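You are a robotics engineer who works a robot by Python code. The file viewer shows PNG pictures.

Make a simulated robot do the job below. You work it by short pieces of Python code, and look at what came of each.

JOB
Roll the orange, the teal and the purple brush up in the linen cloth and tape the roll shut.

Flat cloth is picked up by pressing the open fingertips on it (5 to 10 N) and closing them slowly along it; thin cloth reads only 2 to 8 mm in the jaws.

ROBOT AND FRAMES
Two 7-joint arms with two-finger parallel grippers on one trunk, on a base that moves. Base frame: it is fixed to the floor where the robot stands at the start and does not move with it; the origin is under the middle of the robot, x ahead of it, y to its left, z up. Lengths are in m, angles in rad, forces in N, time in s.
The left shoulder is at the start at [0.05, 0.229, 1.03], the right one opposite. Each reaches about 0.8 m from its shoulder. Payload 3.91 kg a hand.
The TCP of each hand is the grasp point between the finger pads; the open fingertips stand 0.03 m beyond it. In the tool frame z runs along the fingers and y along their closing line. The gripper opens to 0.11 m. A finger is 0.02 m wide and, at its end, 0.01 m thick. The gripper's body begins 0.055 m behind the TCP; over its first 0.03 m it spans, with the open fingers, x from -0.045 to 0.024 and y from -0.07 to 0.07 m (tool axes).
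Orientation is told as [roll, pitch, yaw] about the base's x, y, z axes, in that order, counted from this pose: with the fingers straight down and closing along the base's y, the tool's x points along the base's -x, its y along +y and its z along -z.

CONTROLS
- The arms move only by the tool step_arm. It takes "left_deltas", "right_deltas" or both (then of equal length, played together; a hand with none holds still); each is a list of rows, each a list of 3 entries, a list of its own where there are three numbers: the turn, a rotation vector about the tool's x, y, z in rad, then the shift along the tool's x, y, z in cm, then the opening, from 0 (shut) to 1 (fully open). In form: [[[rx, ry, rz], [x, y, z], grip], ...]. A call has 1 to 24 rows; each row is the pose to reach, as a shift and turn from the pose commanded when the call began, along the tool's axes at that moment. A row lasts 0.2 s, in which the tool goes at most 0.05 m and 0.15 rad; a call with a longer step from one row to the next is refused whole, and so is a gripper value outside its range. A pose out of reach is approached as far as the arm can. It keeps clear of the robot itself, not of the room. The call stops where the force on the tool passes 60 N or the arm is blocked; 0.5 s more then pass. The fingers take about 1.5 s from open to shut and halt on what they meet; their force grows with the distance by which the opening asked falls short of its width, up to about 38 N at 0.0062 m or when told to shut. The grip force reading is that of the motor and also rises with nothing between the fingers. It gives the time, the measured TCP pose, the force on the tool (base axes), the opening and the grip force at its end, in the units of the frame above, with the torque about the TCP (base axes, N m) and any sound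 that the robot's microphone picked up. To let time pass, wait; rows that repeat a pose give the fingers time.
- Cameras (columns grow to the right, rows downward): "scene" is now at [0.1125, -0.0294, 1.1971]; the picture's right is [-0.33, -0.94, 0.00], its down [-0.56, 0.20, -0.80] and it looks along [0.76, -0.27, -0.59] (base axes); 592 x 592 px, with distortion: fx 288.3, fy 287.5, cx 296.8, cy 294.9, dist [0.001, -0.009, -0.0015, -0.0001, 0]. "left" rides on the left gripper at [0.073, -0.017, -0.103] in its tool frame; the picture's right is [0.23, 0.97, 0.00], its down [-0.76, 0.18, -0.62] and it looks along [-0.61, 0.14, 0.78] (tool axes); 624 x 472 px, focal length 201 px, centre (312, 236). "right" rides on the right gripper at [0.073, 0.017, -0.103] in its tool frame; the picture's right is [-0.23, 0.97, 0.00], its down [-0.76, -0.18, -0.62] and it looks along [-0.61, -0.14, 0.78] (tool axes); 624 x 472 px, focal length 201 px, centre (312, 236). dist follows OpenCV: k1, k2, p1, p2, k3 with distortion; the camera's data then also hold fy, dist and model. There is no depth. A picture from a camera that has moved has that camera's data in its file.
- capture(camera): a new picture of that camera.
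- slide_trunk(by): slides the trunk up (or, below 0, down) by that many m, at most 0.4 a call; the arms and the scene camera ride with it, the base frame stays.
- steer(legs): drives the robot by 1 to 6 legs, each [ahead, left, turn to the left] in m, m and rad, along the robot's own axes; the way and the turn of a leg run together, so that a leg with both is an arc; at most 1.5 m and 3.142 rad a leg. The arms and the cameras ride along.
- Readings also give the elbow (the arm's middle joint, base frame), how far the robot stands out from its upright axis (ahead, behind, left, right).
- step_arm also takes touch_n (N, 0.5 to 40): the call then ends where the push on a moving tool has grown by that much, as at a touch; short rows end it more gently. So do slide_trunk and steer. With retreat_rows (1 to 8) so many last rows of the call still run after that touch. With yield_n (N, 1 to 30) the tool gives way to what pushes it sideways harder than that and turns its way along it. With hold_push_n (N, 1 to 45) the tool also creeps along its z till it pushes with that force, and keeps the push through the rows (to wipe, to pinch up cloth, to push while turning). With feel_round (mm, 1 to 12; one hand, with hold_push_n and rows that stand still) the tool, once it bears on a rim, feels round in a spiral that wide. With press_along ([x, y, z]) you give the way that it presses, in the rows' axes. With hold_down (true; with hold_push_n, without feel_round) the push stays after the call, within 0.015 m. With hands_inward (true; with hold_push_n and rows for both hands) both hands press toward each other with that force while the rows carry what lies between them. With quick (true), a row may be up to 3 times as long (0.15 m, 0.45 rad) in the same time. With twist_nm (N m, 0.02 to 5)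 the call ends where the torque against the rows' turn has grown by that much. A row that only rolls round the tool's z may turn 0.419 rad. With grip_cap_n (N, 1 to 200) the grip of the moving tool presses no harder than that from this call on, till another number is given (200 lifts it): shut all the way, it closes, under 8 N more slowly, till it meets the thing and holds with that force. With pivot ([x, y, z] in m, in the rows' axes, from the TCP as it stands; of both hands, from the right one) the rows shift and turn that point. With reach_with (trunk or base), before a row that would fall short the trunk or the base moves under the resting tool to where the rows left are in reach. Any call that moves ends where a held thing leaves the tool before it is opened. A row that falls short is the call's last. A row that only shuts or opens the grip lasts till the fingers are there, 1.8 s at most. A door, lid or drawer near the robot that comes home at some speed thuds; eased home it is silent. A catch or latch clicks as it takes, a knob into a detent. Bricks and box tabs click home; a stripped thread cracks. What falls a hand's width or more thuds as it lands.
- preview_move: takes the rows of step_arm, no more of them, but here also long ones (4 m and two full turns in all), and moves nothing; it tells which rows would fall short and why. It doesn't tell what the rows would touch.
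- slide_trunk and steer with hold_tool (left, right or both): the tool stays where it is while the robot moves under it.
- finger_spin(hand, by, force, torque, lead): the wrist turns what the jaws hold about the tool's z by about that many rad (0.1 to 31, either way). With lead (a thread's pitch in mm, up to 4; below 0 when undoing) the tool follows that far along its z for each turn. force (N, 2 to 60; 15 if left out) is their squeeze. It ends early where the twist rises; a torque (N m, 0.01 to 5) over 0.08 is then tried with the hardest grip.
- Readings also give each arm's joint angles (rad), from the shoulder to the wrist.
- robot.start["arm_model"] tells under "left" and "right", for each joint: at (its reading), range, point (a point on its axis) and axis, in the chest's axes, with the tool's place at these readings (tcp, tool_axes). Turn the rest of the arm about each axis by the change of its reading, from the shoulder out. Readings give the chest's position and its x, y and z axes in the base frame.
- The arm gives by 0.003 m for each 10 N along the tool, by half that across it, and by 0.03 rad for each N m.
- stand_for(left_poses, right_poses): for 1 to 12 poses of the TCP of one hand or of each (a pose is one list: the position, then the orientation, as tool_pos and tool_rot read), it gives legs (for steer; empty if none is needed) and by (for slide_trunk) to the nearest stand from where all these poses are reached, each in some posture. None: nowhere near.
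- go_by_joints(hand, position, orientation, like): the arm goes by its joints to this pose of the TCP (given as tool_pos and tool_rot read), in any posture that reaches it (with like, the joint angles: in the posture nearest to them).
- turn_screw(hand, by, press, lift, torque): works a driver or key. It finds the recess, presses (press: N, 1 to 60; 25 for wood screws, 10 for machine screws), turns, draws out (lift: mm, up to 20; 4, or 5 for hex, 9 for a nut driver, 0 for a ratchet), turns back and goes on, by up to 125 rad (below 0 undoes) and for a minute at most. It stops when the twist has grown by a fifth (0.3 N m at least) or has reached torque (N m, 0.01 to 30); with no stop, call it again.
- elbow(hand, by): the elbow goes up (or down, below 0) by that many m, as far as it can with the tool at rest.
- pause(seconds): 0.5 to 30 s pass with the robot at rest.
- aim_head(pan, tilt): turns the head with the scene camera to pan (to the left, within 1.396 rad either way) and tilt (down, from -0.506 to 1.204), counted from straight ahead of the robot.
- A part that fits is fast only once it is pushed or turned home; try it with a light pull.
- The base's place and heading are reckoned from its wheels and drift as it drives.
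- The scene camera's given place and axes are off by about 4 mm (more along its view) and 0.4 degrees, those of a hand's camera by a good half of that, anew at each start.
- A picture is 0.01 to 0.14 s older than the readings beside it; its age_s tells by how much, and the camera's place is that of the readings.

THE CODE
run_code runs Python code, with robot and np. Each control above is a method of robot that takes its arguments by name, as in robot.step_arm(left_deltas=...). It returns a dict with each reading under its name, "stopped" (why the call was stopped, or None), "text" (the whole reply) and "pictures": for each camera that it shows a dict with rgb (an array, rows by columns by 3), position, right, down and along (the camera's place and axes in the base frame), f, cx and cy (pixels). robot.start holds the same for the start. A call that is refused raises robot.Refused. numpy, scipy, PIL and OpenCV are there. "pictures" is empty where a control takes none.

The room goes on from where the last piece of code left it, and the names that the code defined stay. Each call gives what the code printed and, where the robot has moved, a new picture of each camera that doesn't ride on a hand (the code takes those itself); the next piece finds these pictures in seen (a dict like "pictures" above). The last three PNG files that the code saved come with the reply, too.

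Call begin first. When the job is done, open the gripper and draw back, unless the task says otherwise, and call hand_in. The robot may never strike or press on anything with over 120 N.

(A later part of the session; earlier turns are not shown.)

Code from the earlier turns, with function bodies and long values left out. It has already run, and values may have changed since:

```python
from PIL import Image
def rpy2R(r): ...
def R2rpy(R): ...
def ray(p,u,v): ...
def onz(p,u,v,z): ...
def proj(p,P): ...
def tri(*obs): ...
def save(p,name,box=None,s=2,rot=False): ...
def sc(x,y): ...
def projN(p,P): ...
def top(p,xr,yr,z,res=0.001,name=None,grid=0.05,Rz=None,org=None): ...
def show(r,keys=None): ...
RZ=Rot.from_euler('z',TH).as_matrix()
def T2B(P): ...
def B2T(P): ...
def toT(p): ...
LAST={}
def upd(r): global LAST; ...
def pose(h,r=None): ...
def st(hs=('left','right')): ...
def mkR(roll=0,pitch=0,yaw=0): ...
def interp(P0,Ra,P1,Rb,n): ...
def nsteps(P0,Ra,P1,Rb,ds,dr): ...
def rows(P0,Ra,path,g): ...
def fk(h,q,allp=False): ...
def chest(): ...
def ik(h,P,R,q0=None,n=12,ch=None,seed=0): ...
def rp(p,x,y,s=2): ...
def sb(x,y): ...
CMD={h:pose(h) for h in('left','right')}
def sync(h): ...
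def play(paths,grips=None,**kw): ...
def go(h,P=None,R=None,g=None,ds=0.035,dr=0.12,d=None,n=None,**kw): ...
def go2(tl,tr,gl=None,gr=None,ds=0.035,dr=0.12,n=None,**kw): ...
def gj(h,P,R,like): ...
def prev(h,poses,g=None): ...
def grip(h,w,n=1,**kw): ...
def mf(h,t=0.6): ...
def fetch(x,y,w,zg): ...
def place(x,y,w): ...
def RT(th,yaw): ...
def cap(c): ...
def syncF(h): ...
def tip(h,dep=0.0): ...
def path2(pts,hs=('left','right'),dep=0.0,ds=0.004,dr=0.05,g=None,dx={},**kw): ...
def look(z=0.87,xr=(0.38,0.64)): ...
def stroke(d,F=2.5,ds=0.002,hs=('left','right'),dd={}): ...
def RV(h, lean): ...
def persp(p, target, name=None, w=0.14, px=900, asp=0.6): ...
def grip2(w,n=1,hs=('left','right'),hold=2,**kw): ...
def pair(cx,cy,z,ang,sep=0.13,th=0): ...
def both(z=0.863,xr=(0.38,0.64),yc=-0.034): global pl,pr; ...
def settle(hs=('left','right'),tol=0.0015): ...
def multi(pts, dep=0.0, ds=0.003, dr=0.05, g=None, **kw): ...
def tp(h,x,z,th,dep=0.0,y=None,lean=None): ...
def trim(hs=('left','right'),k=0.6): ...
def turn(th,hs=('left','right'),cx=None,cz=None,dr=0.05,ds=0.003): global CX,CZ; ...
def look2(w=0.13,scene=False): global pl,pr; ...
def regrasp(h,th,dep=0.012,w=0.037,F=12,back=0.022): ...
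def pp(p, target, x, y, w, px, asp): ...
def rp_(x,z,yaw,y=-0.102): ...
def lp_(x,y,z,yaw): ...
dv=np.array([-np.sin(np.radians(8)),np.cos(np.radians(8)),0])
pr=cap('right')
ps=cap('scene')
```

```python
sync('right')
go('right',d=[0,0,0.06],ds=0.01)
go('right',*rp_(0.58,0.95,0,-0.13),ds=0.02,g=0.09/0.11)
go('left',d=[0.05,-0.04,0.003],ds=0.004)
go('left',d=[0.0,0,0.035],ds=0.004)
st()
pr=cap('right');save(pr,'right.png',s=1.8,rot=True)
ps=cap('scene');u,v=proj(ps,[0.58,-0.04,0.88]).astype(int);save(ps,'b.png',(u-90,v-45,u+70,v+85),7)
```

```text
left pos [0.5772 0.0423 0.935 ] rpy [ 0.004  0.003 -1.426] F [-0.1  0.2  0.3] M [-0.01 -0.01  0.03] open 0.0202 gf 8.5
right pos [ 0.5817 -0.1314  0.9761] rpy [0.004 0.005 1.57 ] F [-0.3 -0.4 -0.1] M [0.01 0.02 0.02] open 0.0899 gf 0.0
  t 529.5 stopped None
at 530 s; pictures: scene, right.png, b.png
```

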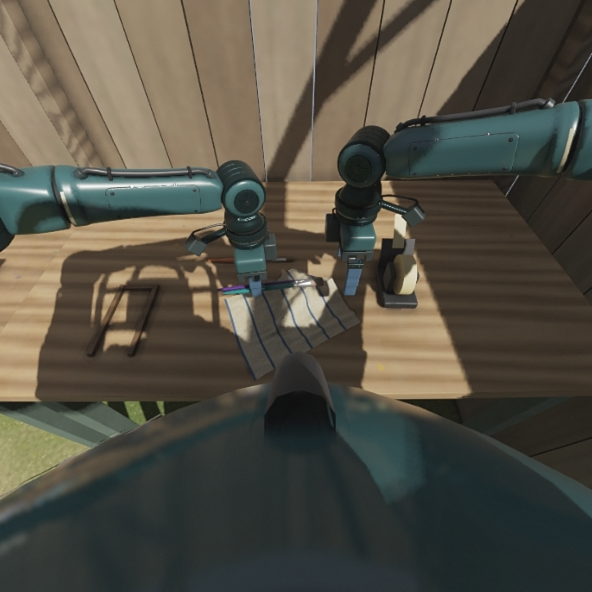

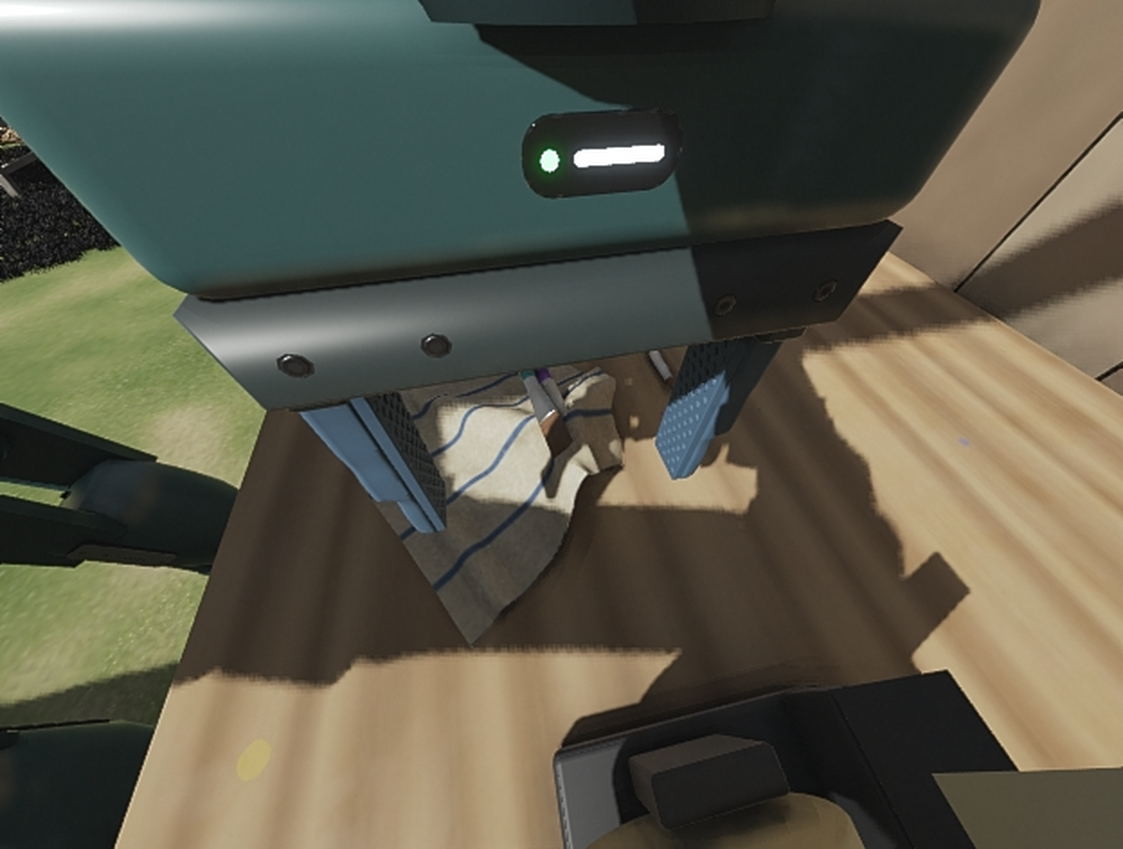

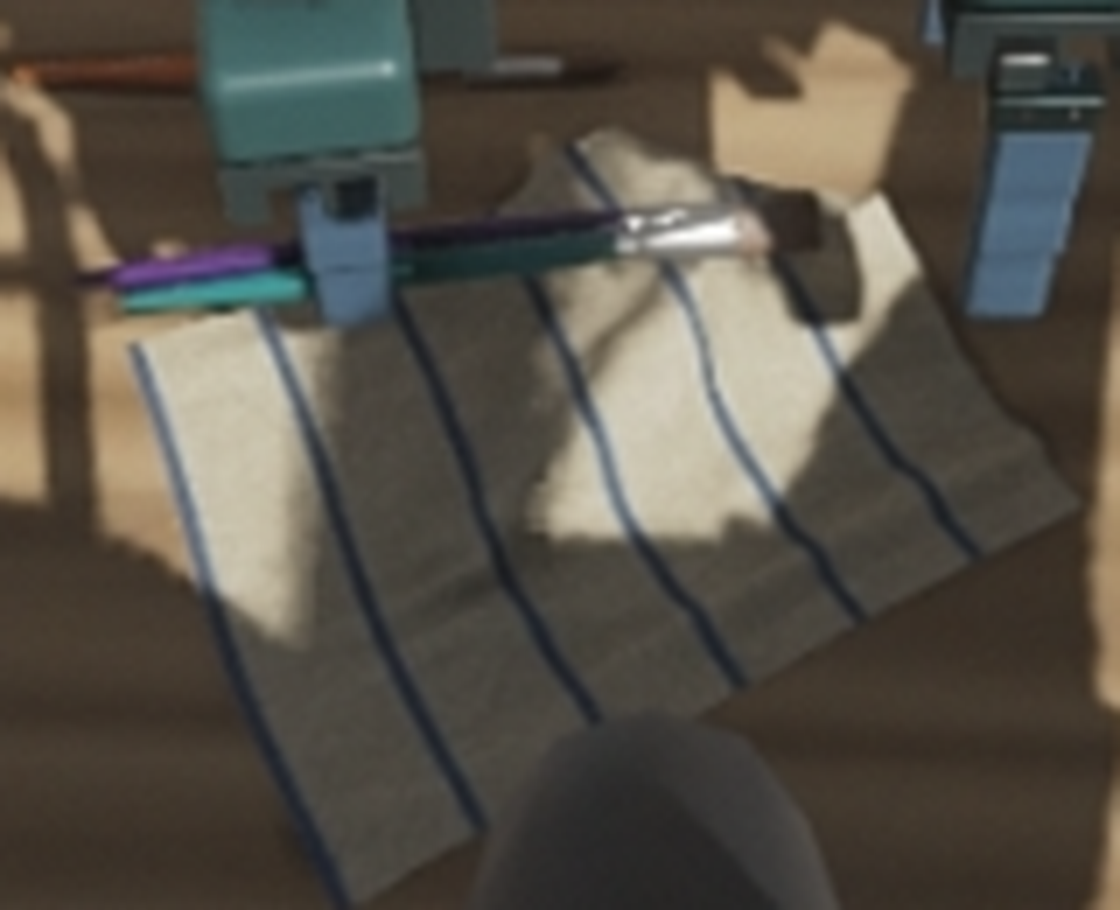

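```python
go('right',*rp_(0.595,0.895,0,-0.115),ds=0.012,g=0.10/0.11)
pr=cap('right');persp(pr,[0.595,-0.07,0.90],'a.png',w=0.11,px=1000,asp=0.9)
st()
```

```text
OFF right [-0.0008 -0.001  -0.0059] 0.01 , -2.443]
trunk travel left (down, up): [-0.431, 0.072]
robot x, y, heading: [0.2646, -0.1856, -0.201]
stands out: [0.56, 0.295, 0.404, 0.386]
chest position: [0.2653, -0.1868, 1.2122]
chest axes: [[0.9806, -0.1959, 0.0001], [0.1959, 0.9806, 0.0], [-0.0001, 0.0, 1.0]]
head pan, tilt: [-0.002, 0.901]
left pos [0.5769 0.0421 0.9347] rpy [ 0.004  0.003 -1.426] F [-0.   0.1  0. ] M [ 0.03 -0.   -0.01] open 0.0202 gf 9.2
right pos [ 0.5942 -0.116   0.9191] rpy [0.005 0.008 1.572] F [-0.4  0.6  0.6] M [0.01 0.06 0.01] open 0.0999 gf 0.1
  t 533.9 stopped None
at 534 s; pictures: scene, a.png
```

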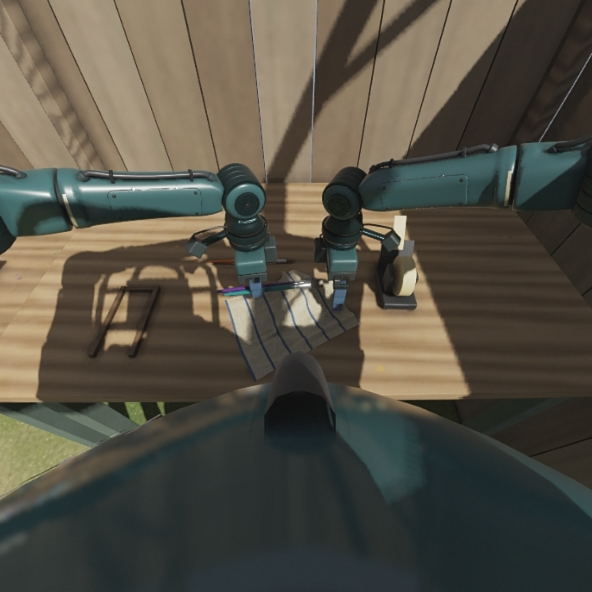

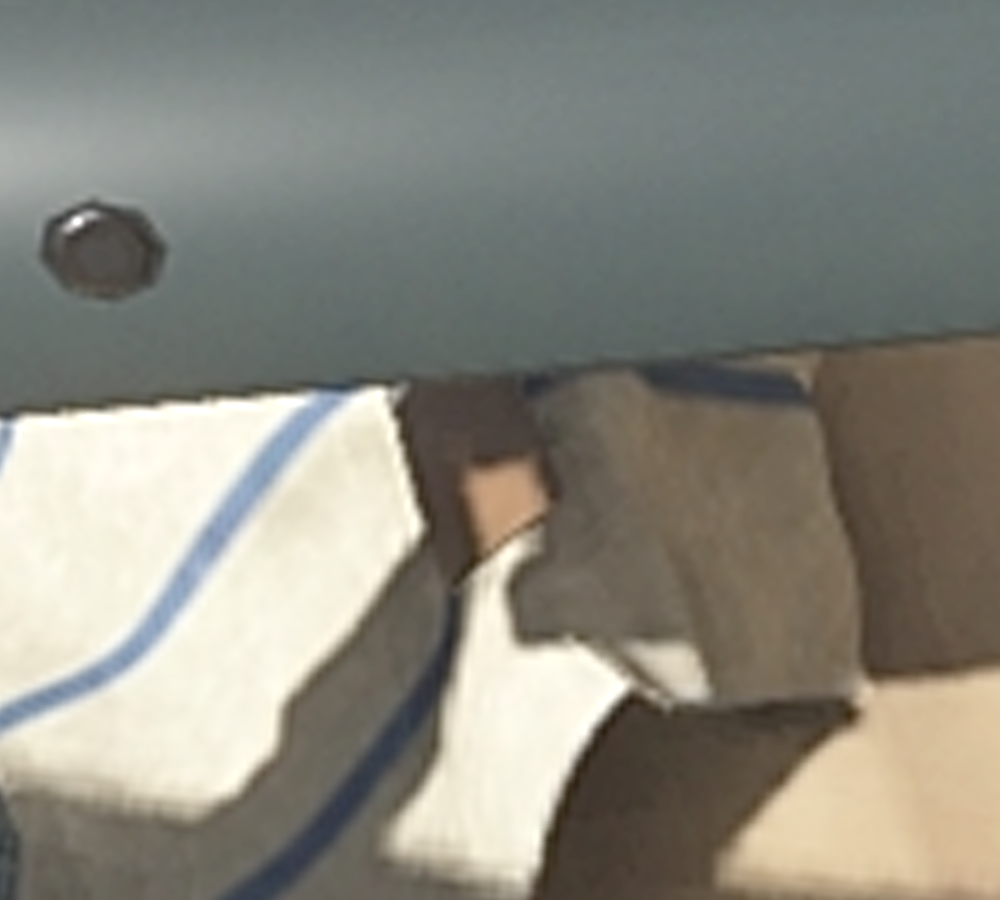

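```python
go('right',d=[0,0,0.045],ds=0.012)
go('right',*rp_(0.515,0.93,0,-0.088),ds=0.015,g=0.004/0.11);settle(['right'])
go('right',*rp_(0.515,0.885,0,-0.088),ds=0.008);trim(['right'],0.7)
ps=cap('scene');top(ps,(0.42,0.68),(-0.18,0.16),0.865,res=0.00035,grid=0.02,name='b.png')
pr=cap('right');save(pr,'right.png',(150,60,480,300),s=3.4,rot=True)
st()
```

```text
OFF right [-0.0002 -0.0024 -0.0045] 0.006  -2.793]
trunk travel left (down, up): [-0.431, 0.072]
robot x, y, heading: [0.2646, -0.1855, -0.201]
stands out: [0.537, 0.295, 0.405, 0.385]
chest position: [0.2658, -0.1864, 1.2088]
chest axes: [[0.9806, -0.1959, -0.0001], [0.1959, 0.9806, 0.0], [0.0001, 0.0, 1.0]]
head pan, tilt: [-0.002, 0.901]
OFF right [ 0.0004  0.0006 -0.0053] 0.006  -2.793]
trunk travel left (down, up): [-0.431, 0.072]
robot x, y, heading: [0.2646, -0.1856, -0.201]
stands out: [0.537, 0.295, 0.405, 0.378]
chest position: [0.2658, -0.1865, 1.2088]
chest axes: [[0.9806, -0.1959, -0.0001], [0.1959, 0.9806, 0.0], [0.0002, 0.0, 1.0]]
head pan, tilt: [-0.002, 0.901]
left pos [0.5771 0.0421 0.9346] rpy [ 0.004  0.003 -1.426] F [-0.5 -0.3 -0.2] M [0.01 0.   0.  ] open 0.0202 gf 9.3
right pos [ 0.5154 -0.0874  0.9097] rpy [0.002 0.006 1.571] F [-0.   0.1  0.6] M [-0.02 -0.02  0.  ] open 0.0031 gf 0.1
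  t 541.2 stopped None
at 542 s; pictures: scene, b.png, right.png
```

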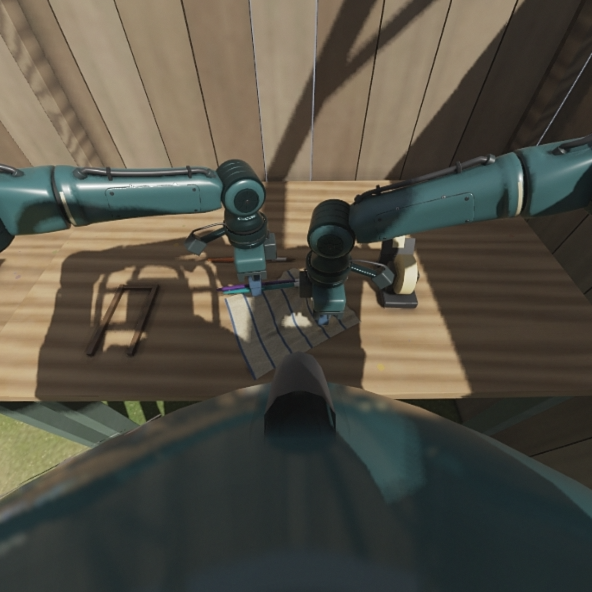

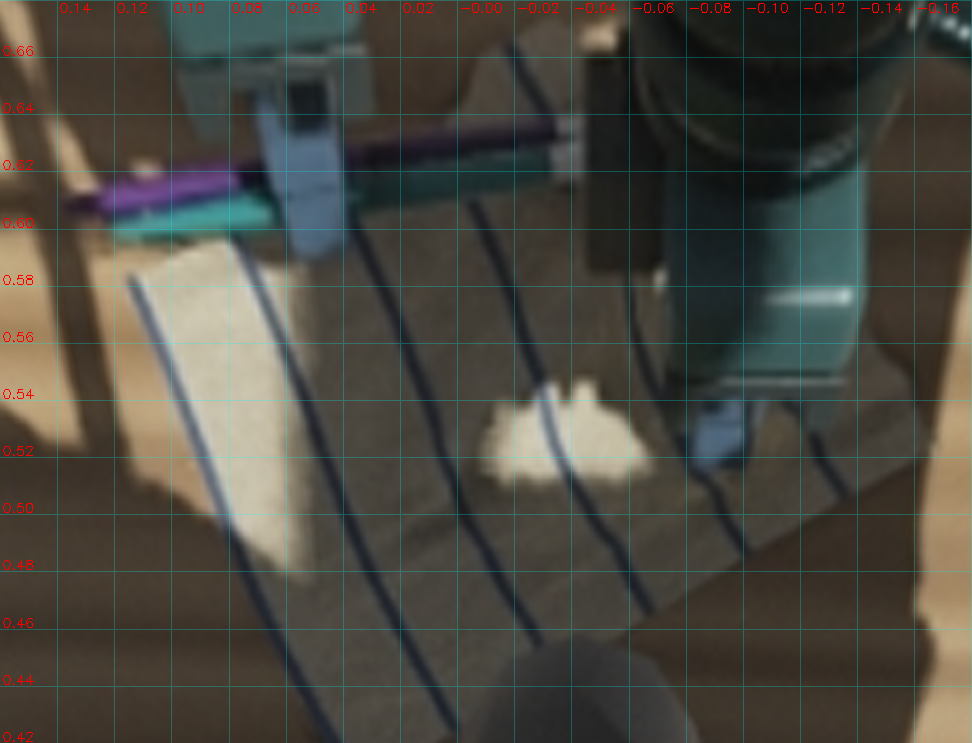

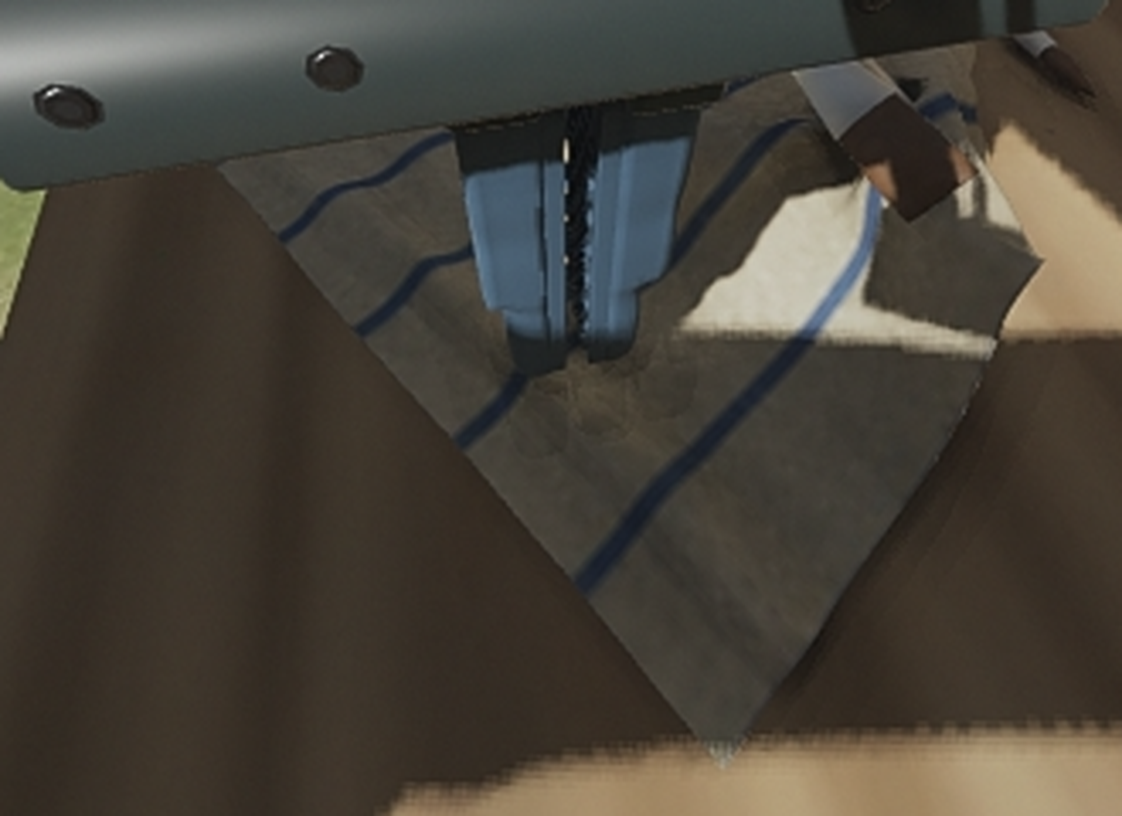

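```python
sync('right')
go('right',d=[0,0,-0.020],ds=0.003,touch_n=2.5)
r=play({'right':[CMD['right']]*8},hold_push_n=10,hold_down=True)
grip('left',0.012,n=3,grip_cap_n=18);settle(['left'])
st()
pv=np.array([np.cos(np.radians(8)),np.sin(np.radians(8)),0])
ims=[]
for k in range(3):
    r=go('left',d=pv*0.01,ds=0.002,touch_n=2)
    print(k,tip('left').round(4),(RZ.T@LAST['left_force']).round(1),(RZ.T@LAST['left_torque']).round(2) if 'left_torque' in LAST else '',LAST['left_opening'],(RZ.T@LAST['right_force']).round(1))
    if r['stopped']: break
pr=cap('right');save(pr,'right.png',(80,80,330,300),s=4.4,rot=True)
pl=cap('left');save(pl,'left.png',s=1.8)
```

```text
left pos [0.5759 0.041  0.9354] rpy [ 0.006  0.005 -1.426] F [0.6 0.6 0.1] M [0.01 0.04 0.  ] open 0.0197 gf 17.9
right pos [ 0.5154 -0.0886  0.8916] rpy [-1.000e-03  5.000e-03  1.571e+00] F [-2.  -2.   8.4] M [-0.04  0.02 -0.01] open 0.0031 gf 0.1
  t 549.1 stopped None
0 [0.5853 0.045  0.9043] [-0.4  0.4 -0.2]  0.0197 [-0.1 -1.5  8.8]
1 [0.5945 0.0445 0.9053] [-1.6 -0.8 -0.9]  0.02 [ 0.8 -0.3 10. ]
2 [0.6052 0.0466 0.9049] [-1.1 -1.5 -1.1]  0.0201 [ 0.1 -0.9 10.4]
at 555 s; pictures: scene, right.png, left.png
```

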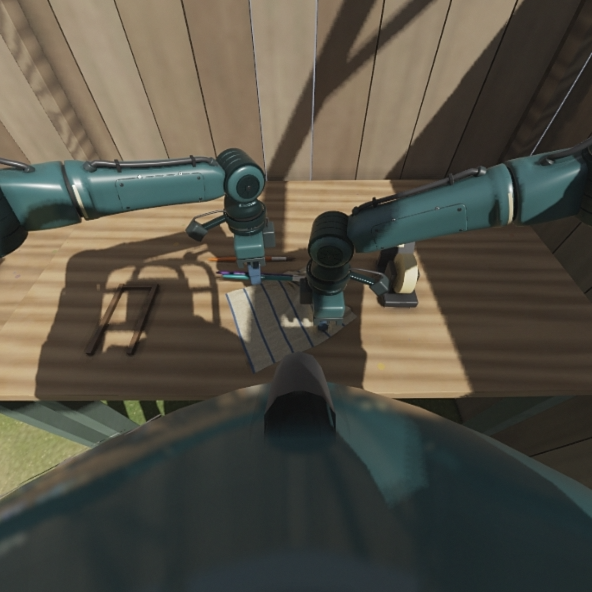

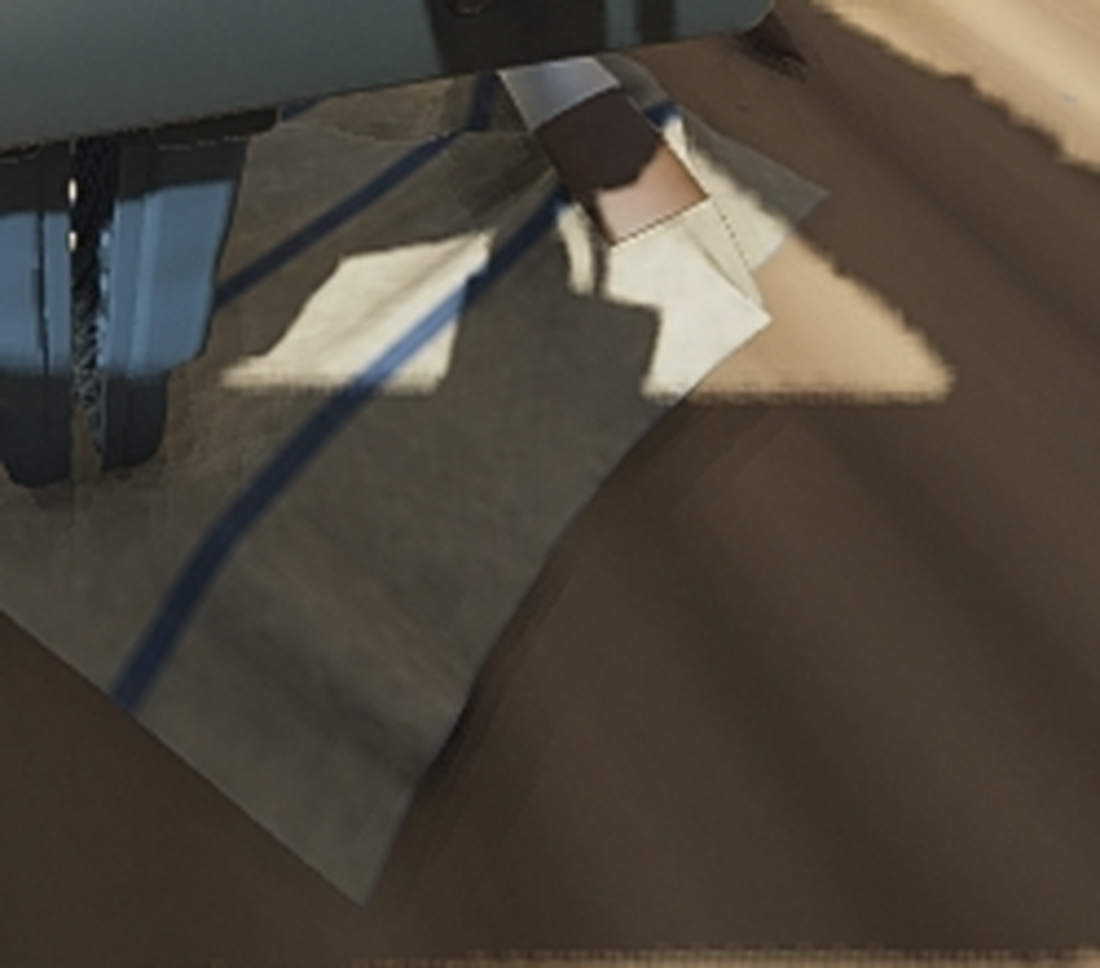

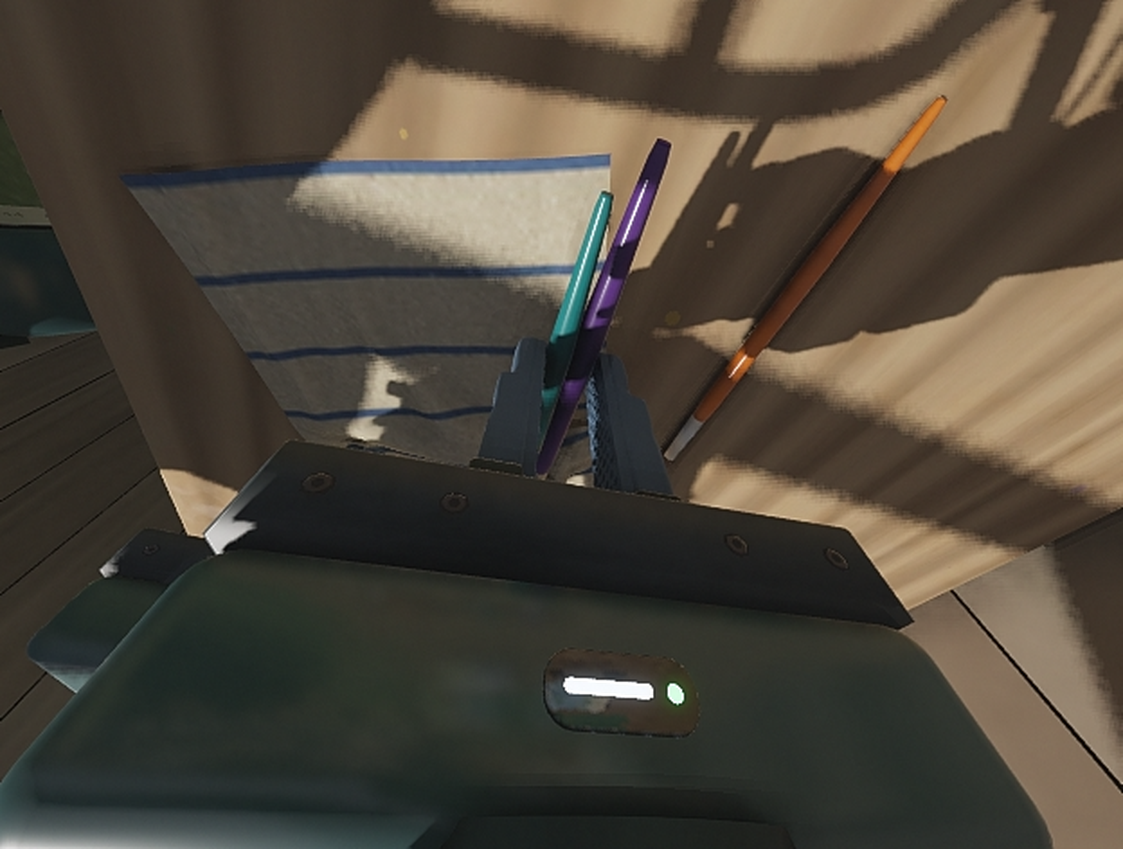

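```python
go('left',d=-pv*0.012+[0,0,-0.015],ds=0.003)
grip('left',0.012,n=2,grip_cap_n=8)
r=go('left',d=[0,0,-0.027],ds=0.002,touch_n=3)
st(['left']);print(tip('left'))
pl=cap('left');save(pl,'left.png',s=1.8)
```

```text
left pos [0.5947 0.0449 0.8942] rpy [ 0.     0.    -1.433] F [0.5 0.3 2.6] M [ 0.02 -0.05  0.01] open 0.0186 gf 5.5
  t 562.5 stopped None
[0.5947 0.0449 0.8642]
at 563 s; pictures: scene, left.png
```

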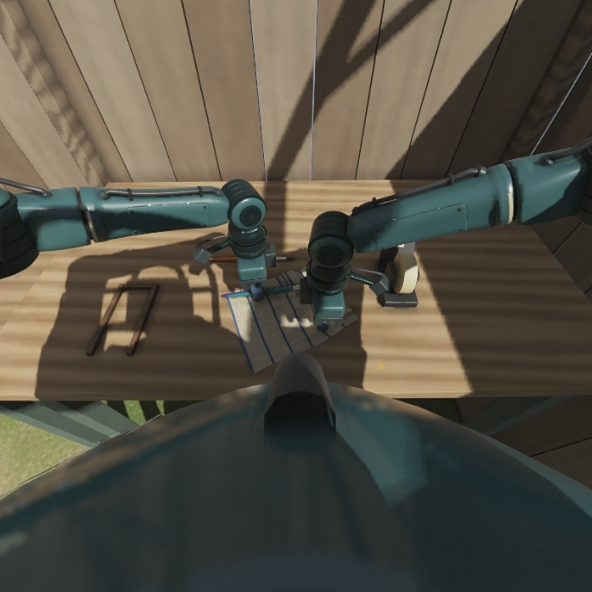

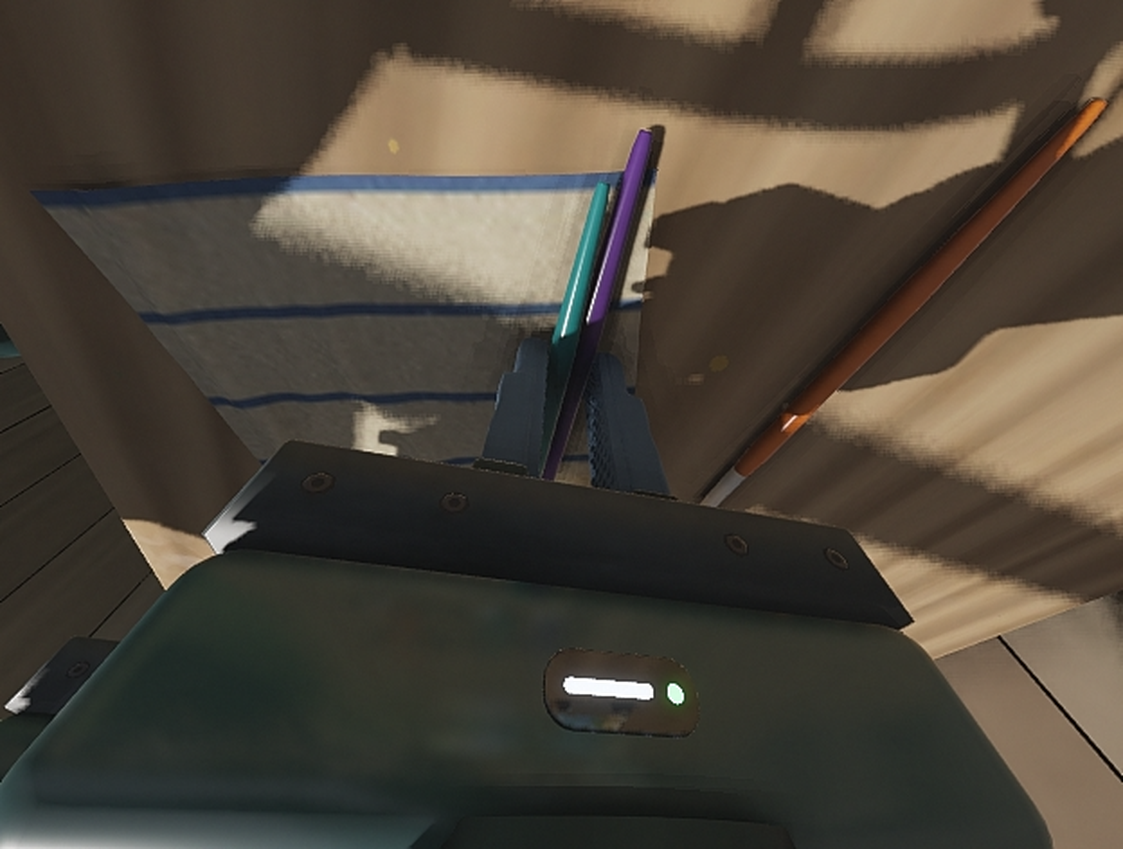

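```python
grip('left',0.040,n=8,grip_cap_n=200);settle(['left'])
go('left',d=[0,0,0.045],ds=0.008)
go('right',d=[0,0,0.05],ds=0.01);sync('right')
go('right',*rp_(0.56,0.93,0,-0.125),ds=0.015,g=0.08/0.11);sync('right')
pl=cap('left');pr=cap('right');ps=cap('scene')
a=top(pl,(0.55,0.66),(-0.14,0.14),0.867,res=0.00027,grid=0.02);b=top(ps,(0.55,0.66),(-0.14,0.14),0.867,res=0.00027,grid=0.02);c=top(pr,(0.55,0.66),(-0.14,0.14),0.867,res=0.00027,grid=0.02)
Image.fromarray(np.vstack([a,b,c])).save('a.png');st()
```

```text
left pos [0.5948 0.0454 0.9371] rpy [-1.000e-03  6.000e-03 -1.433e+00] F [ 0.1 -0.7  0.4] M [-0.03 -0.01  0.  ] open 0.0398 gf 0.1
right pos [ 0.56   -0.1269  0.961 ] rpy [ 0.002 -0.003  1.571] F [ 0.  -0.2 -0.3] M [0.   0.03 0.04] open 0.0798 gf 0.0
  t 572.3 stopped None
at 572 s; pictures: scene, a.png
```

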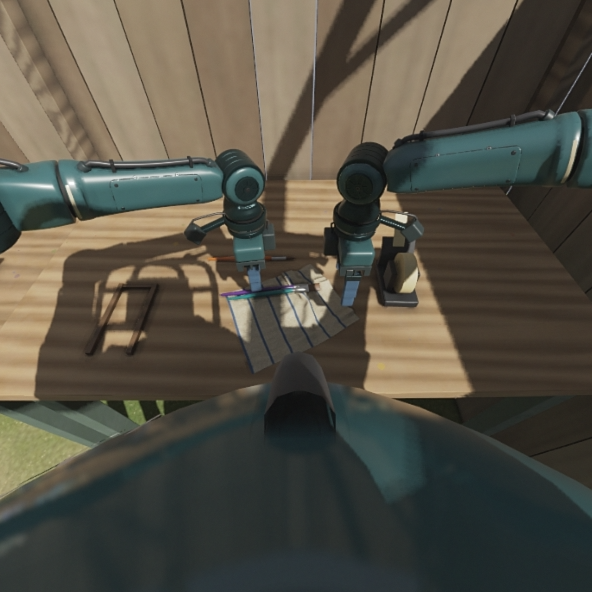

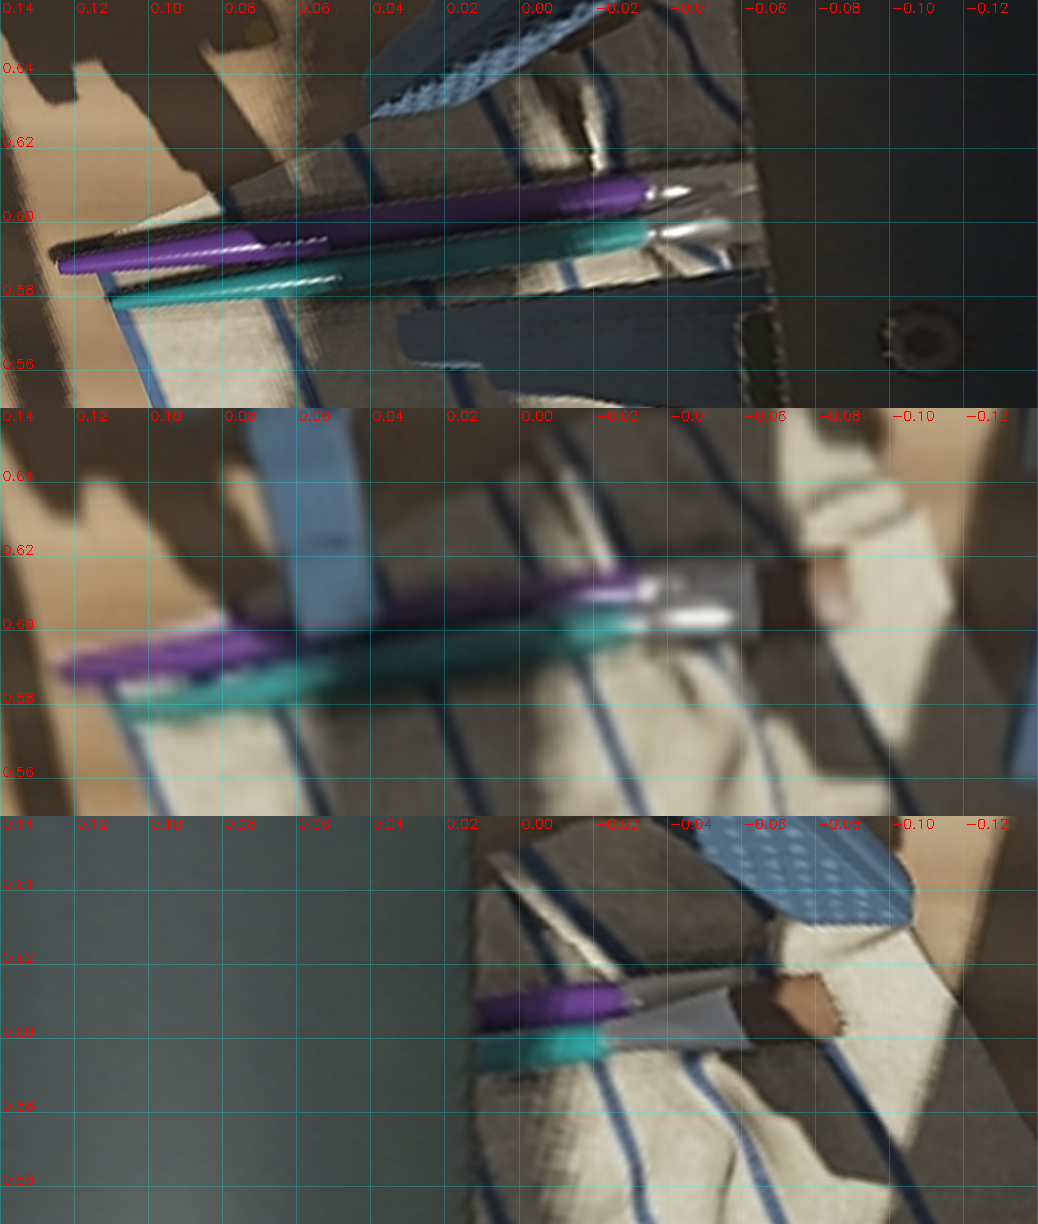

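```python
sync('left')
go('left',*lp_(0.562,0.1265,0.885,0),ds=0.02,g=0.003/0.11);settle(['left']);trim(['left'],0.7)
go('left',d=np.array([0.562,0.1262,0.8630])-tip('left'),ds=0.004,touch_n=2)
print(tip('left'))
go('left',d=[0.058,0,0],ds=0.004,touch_n=3)
print(tip('left'))
go('left',d=[-0.004,0,0],ds=0.004)
go('left',d=[0,0,0.04],ds=0.01)
go('left',*lp_(0.59,0.045,0.91,0),ds=0.02,g=0.022/0.11);settle(['left'])
pl=cap('left');ps=cap('scene')
a=top(pl,(0.55,0.66),(-0.14,0.14),0.867,res=0.00027,grid=0.02);b=top(ps,(0.55,0.66),(-0.14,0.14),0.867,res=0.00027,grid=0.02)
Image.fromarray(np.vstack([a,b])).save('a.png');st()
```

```text
[0.5612 0.1255 0.8652]
[0.6194 0.1263 0.8638]
left pos [0.5889 0.0456 0.9412] rpy [ 0.004 -0.004 -1.57 ] F [0.3 1.  0. ] M [-0.   -0.03 -0.01] open 0.0215 gf 0.1
right pos [ 0.5594 -0.1263  0.9595] rpy [ 2.000e-03 -1.000e-03  1.571e+00] F [ 0.7 -0.6 -0.2] M [ 0.01  0.   -0.01] open 0.0798 gf 0.0
  t 584.0 stopped None
at 584 s; pictures: scene, a.png
```

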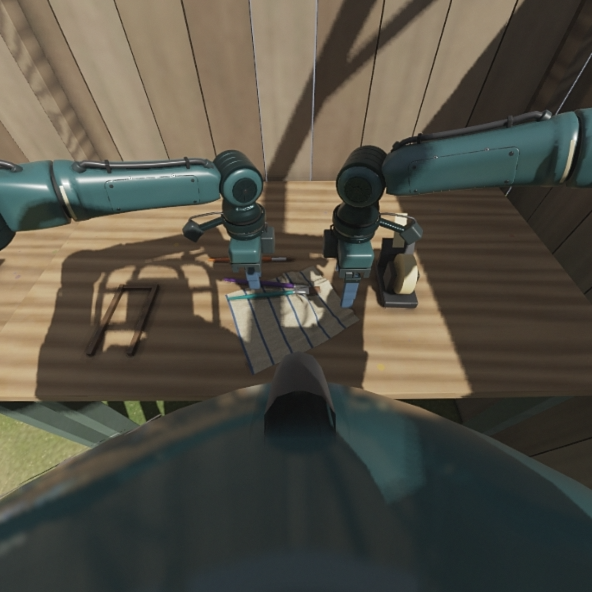

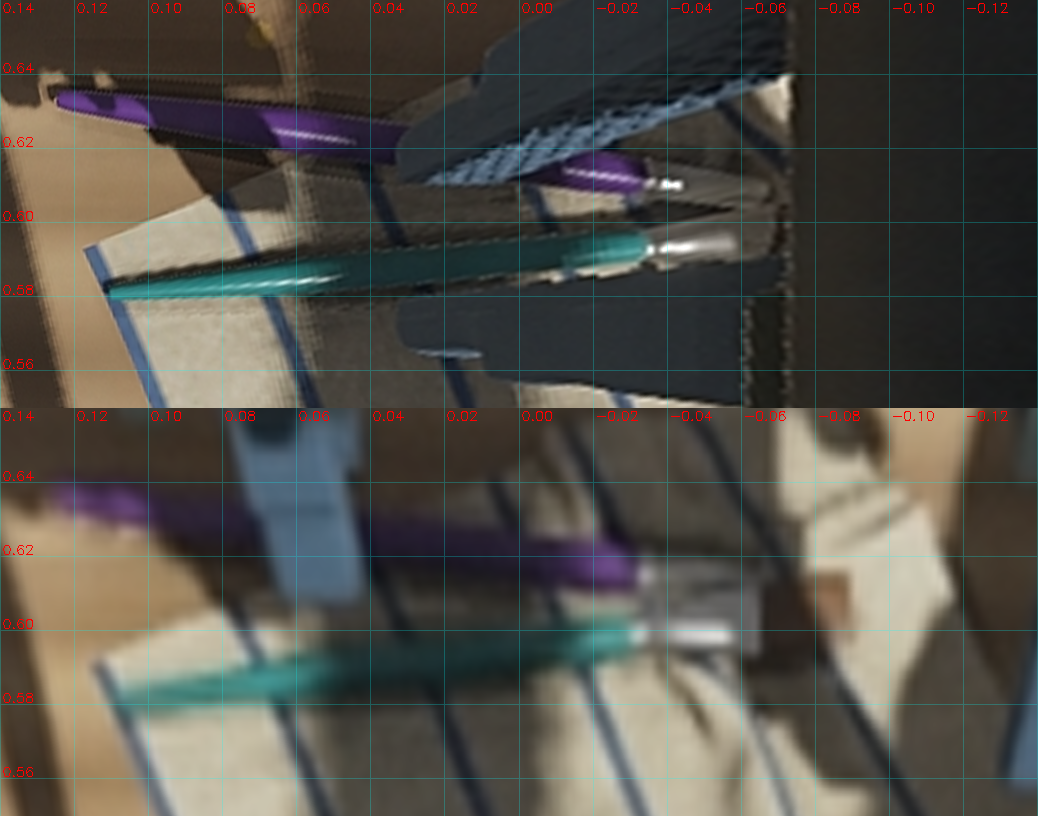

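```python
def moveto(h,x,y,z,yaw,ds=0.02,g=None,**kw):
    return go(h,*(lp_(x,y,z,yaw) if h=='left' else rp_(x,z,yaw,y)),ds=ds,g=None if g is None else g/0.11,**kw)
def fine(h,x,y,z,ds=0.003,**kw):
    return go(h,d=np.array([x,y,z])-tip(h),ds=ds,**kw)
moveto('left',0.5895,0.025,0.88,4.7,g=0.018,ds=0.012);settle(['left'])
fine('left',0.5895,0.025,0.8632,touch_n=2)
print(tip('left'))
grip('left',0.004,n=6,grip_cap_n=10);settle(['left']);st(['left'])
go('left',d=[0,0,0.035],ds=0.006)
ps=cap('scene');top(ps,(0.46,0.76),(-0.18,0.2),0.867,res=0.0004,grid=0.02,name='b.png')
pl=cap('left');save(pl,'left.png',s=1.5)
```

```text
[0.5889 0.0246 0.8618]
left pos [0.5887 0.0247 0.8919] rpy [-0.    -0.003 -1.486] F [-0.5  0.2 -0.3] M [-0.01 -0.    0.01] open 0.0101 gf 9.0
  t 589.7 stopped None
at 592 s; pictures: scene, b.png, left.png
```

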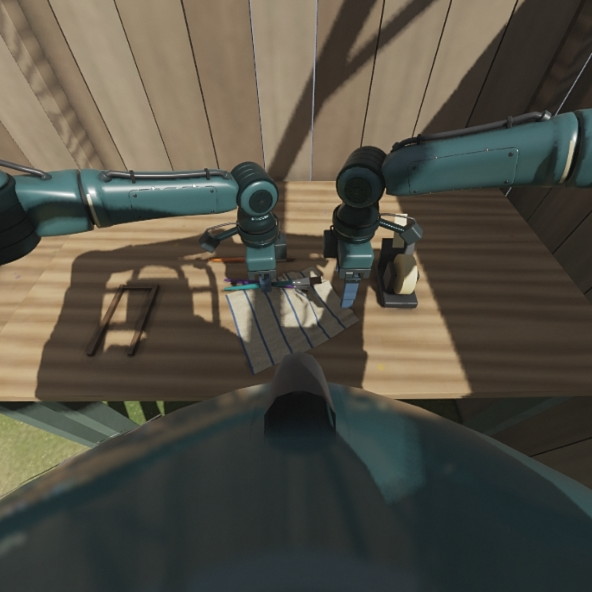

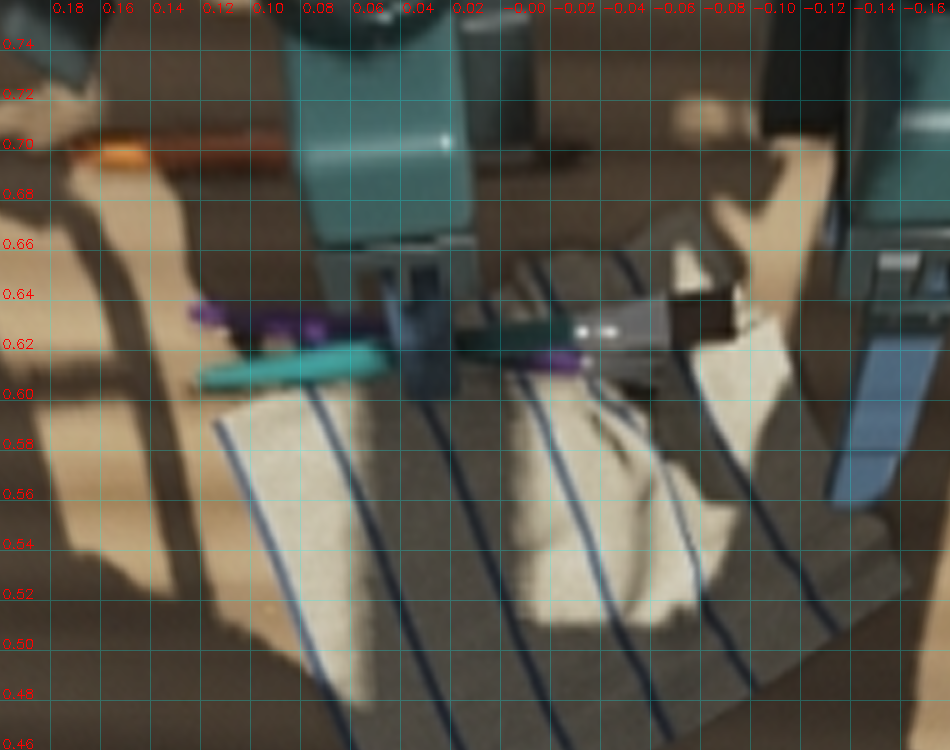

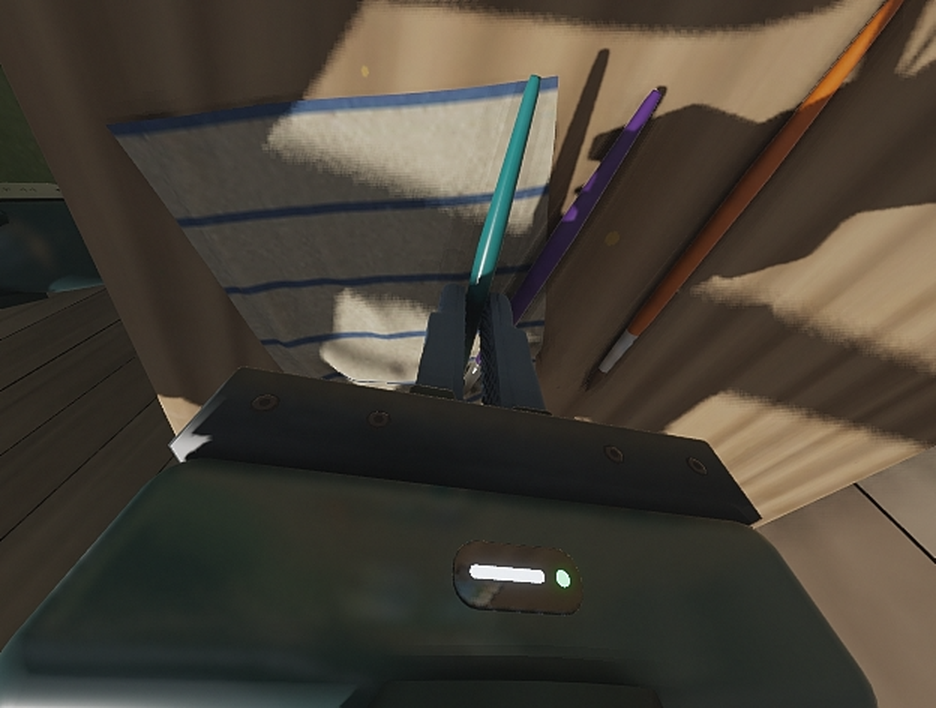

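```python
moveto('left',0.74,0.085,0.897,0,ds=0.015)
moveto('left',0.74,0.085,0.868,0,ds=0.006)
fine('left',0.74,0.085,0.8615,ds=0.001,touch_n=1.2)
print(tip('left'))
grip('left',0.02,n=5,grip_cap_n=200);settle(['left'])
go('left',d=[0,0,0.05],ds=0.008)
moveto('left',0.615,0.02,0.905,-7,g=0.05);settle(['left'])
moveto('right',0.61,-0.115,0.915,0,g=0.09)
pl=cap('left');pr=cap('right');ps=cap('scene')
a=top(pl,(0.55,0.68),(-0.14,0.04),0.867,res=0.00027,grid=0.02);b=top(pr,(0.55,0.68),(-0.14,0.04),0.867,res=0.00027,grid=0.02)
Image.fromarray(np.hstack([a,b])).save('a.png');st()
save(pr,'right.png',(150,60,480,300),s=3.4,rot=True)
```

```text
STOP: stopped in row 9 (left hand): the force on the tool changed by as much as was asked; the commanded pose now lies on the row's line, as far along as the tool got
[0.7389 0.0844 0.8614]
left pos [0.6156 0.0216 0.9346] rpy [-0.003  0.    -1.7  ] F [-0.2  0.1  0.1] M [ 0.01  0.   -0.01] open 0.0497 gf 0.1
right pos [ 0.6081 -0.1154  0.9418] rpy [ 4.000e-03 -1.000e-03  1.571e+00] F [ 0.2 -0.1 -0.7] M [ 0.02  0.01 -0.01] open 0.0897 gf 0.1
  t 605.7 stopped None
at 606 s; pictures: scene, a.png, right.png
```

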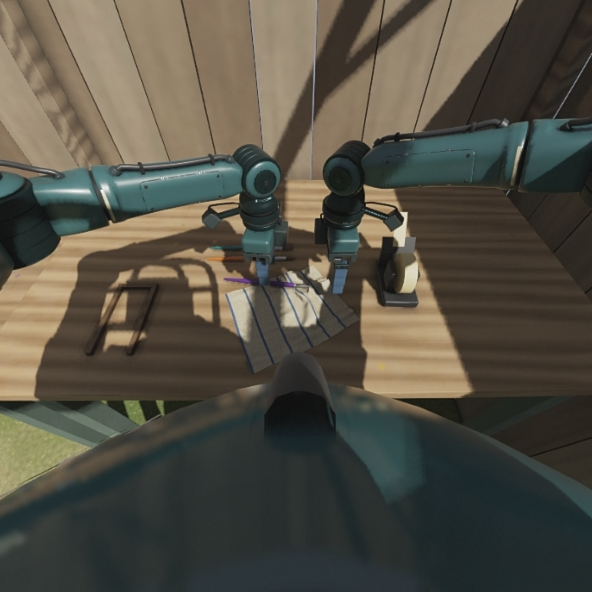

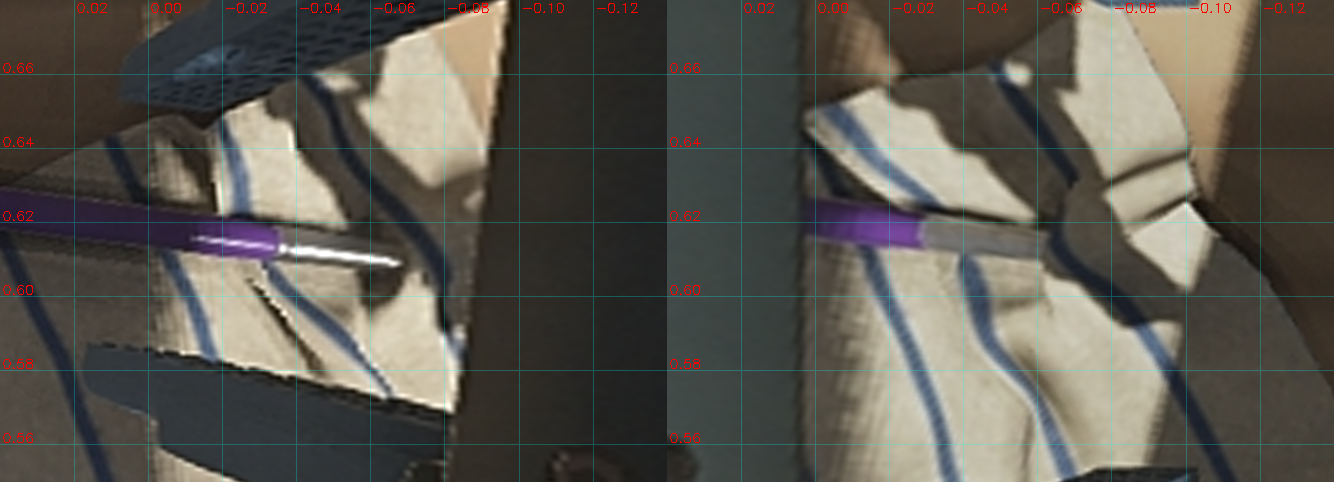

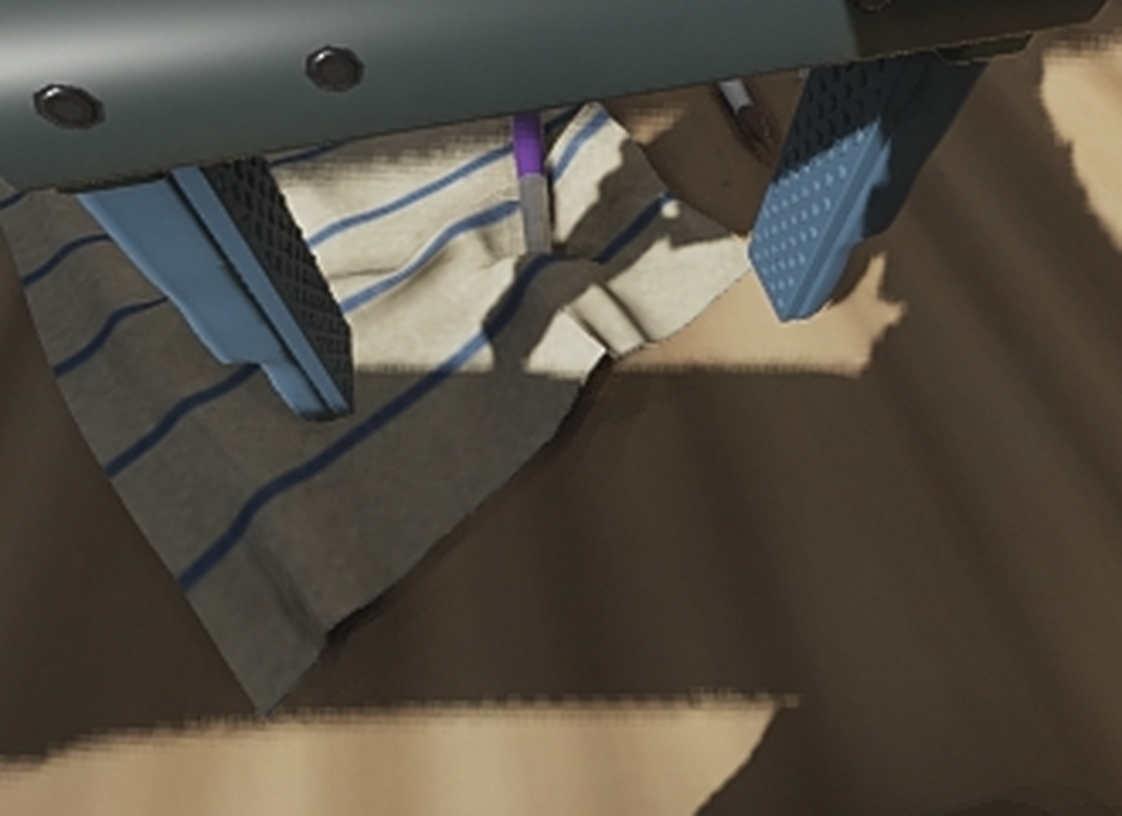

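```python
moveto('left',0.63,0.09,0.93,0,g=0.03)
sync('right')
moveto('right',0.526,-0.123,0.90,34,g=0.028,grip_cap_n=200);settle(['right'])
fine('right',0.526,-0.123,0.872,ds=0.006)
fine('right',0.526,-0.123,0.8605,ds=0.002,touch_n=2.5)
r=play({'right':[CMD['right']]*4},hold_push_n=6)
r=grip('right',0.0,n=12,hold_push_n=6,grip_cap_n=30);settle(['right'])
st(['right'])
go('right',d=[0,0,0.012],ds=0.004);sync('right')
pr=cap('right');save(pr,'right.png',(120,60,480,320),s=3,rot=True);st(['right'])
```

```text
right pos [ 0.5273 -0.1213  0.8913] rpy [-0.005  0.004  2.165] F [1.  1.5 6.7] M [ 0.05 -0.02  0.  ] open 0.0017 gf 38.2
  t 618.4 stopped None
right pos [ 0.5259 -0.1216  0.9007] rpy [-0.003  0.004  2.165] F [-0.1 -0.1  0.6] M [0.01 0.02 0.02] open 0.0017 gf 38.0
  t 619.7 stopped None
at 620 s; pictures: scene, right.png
```

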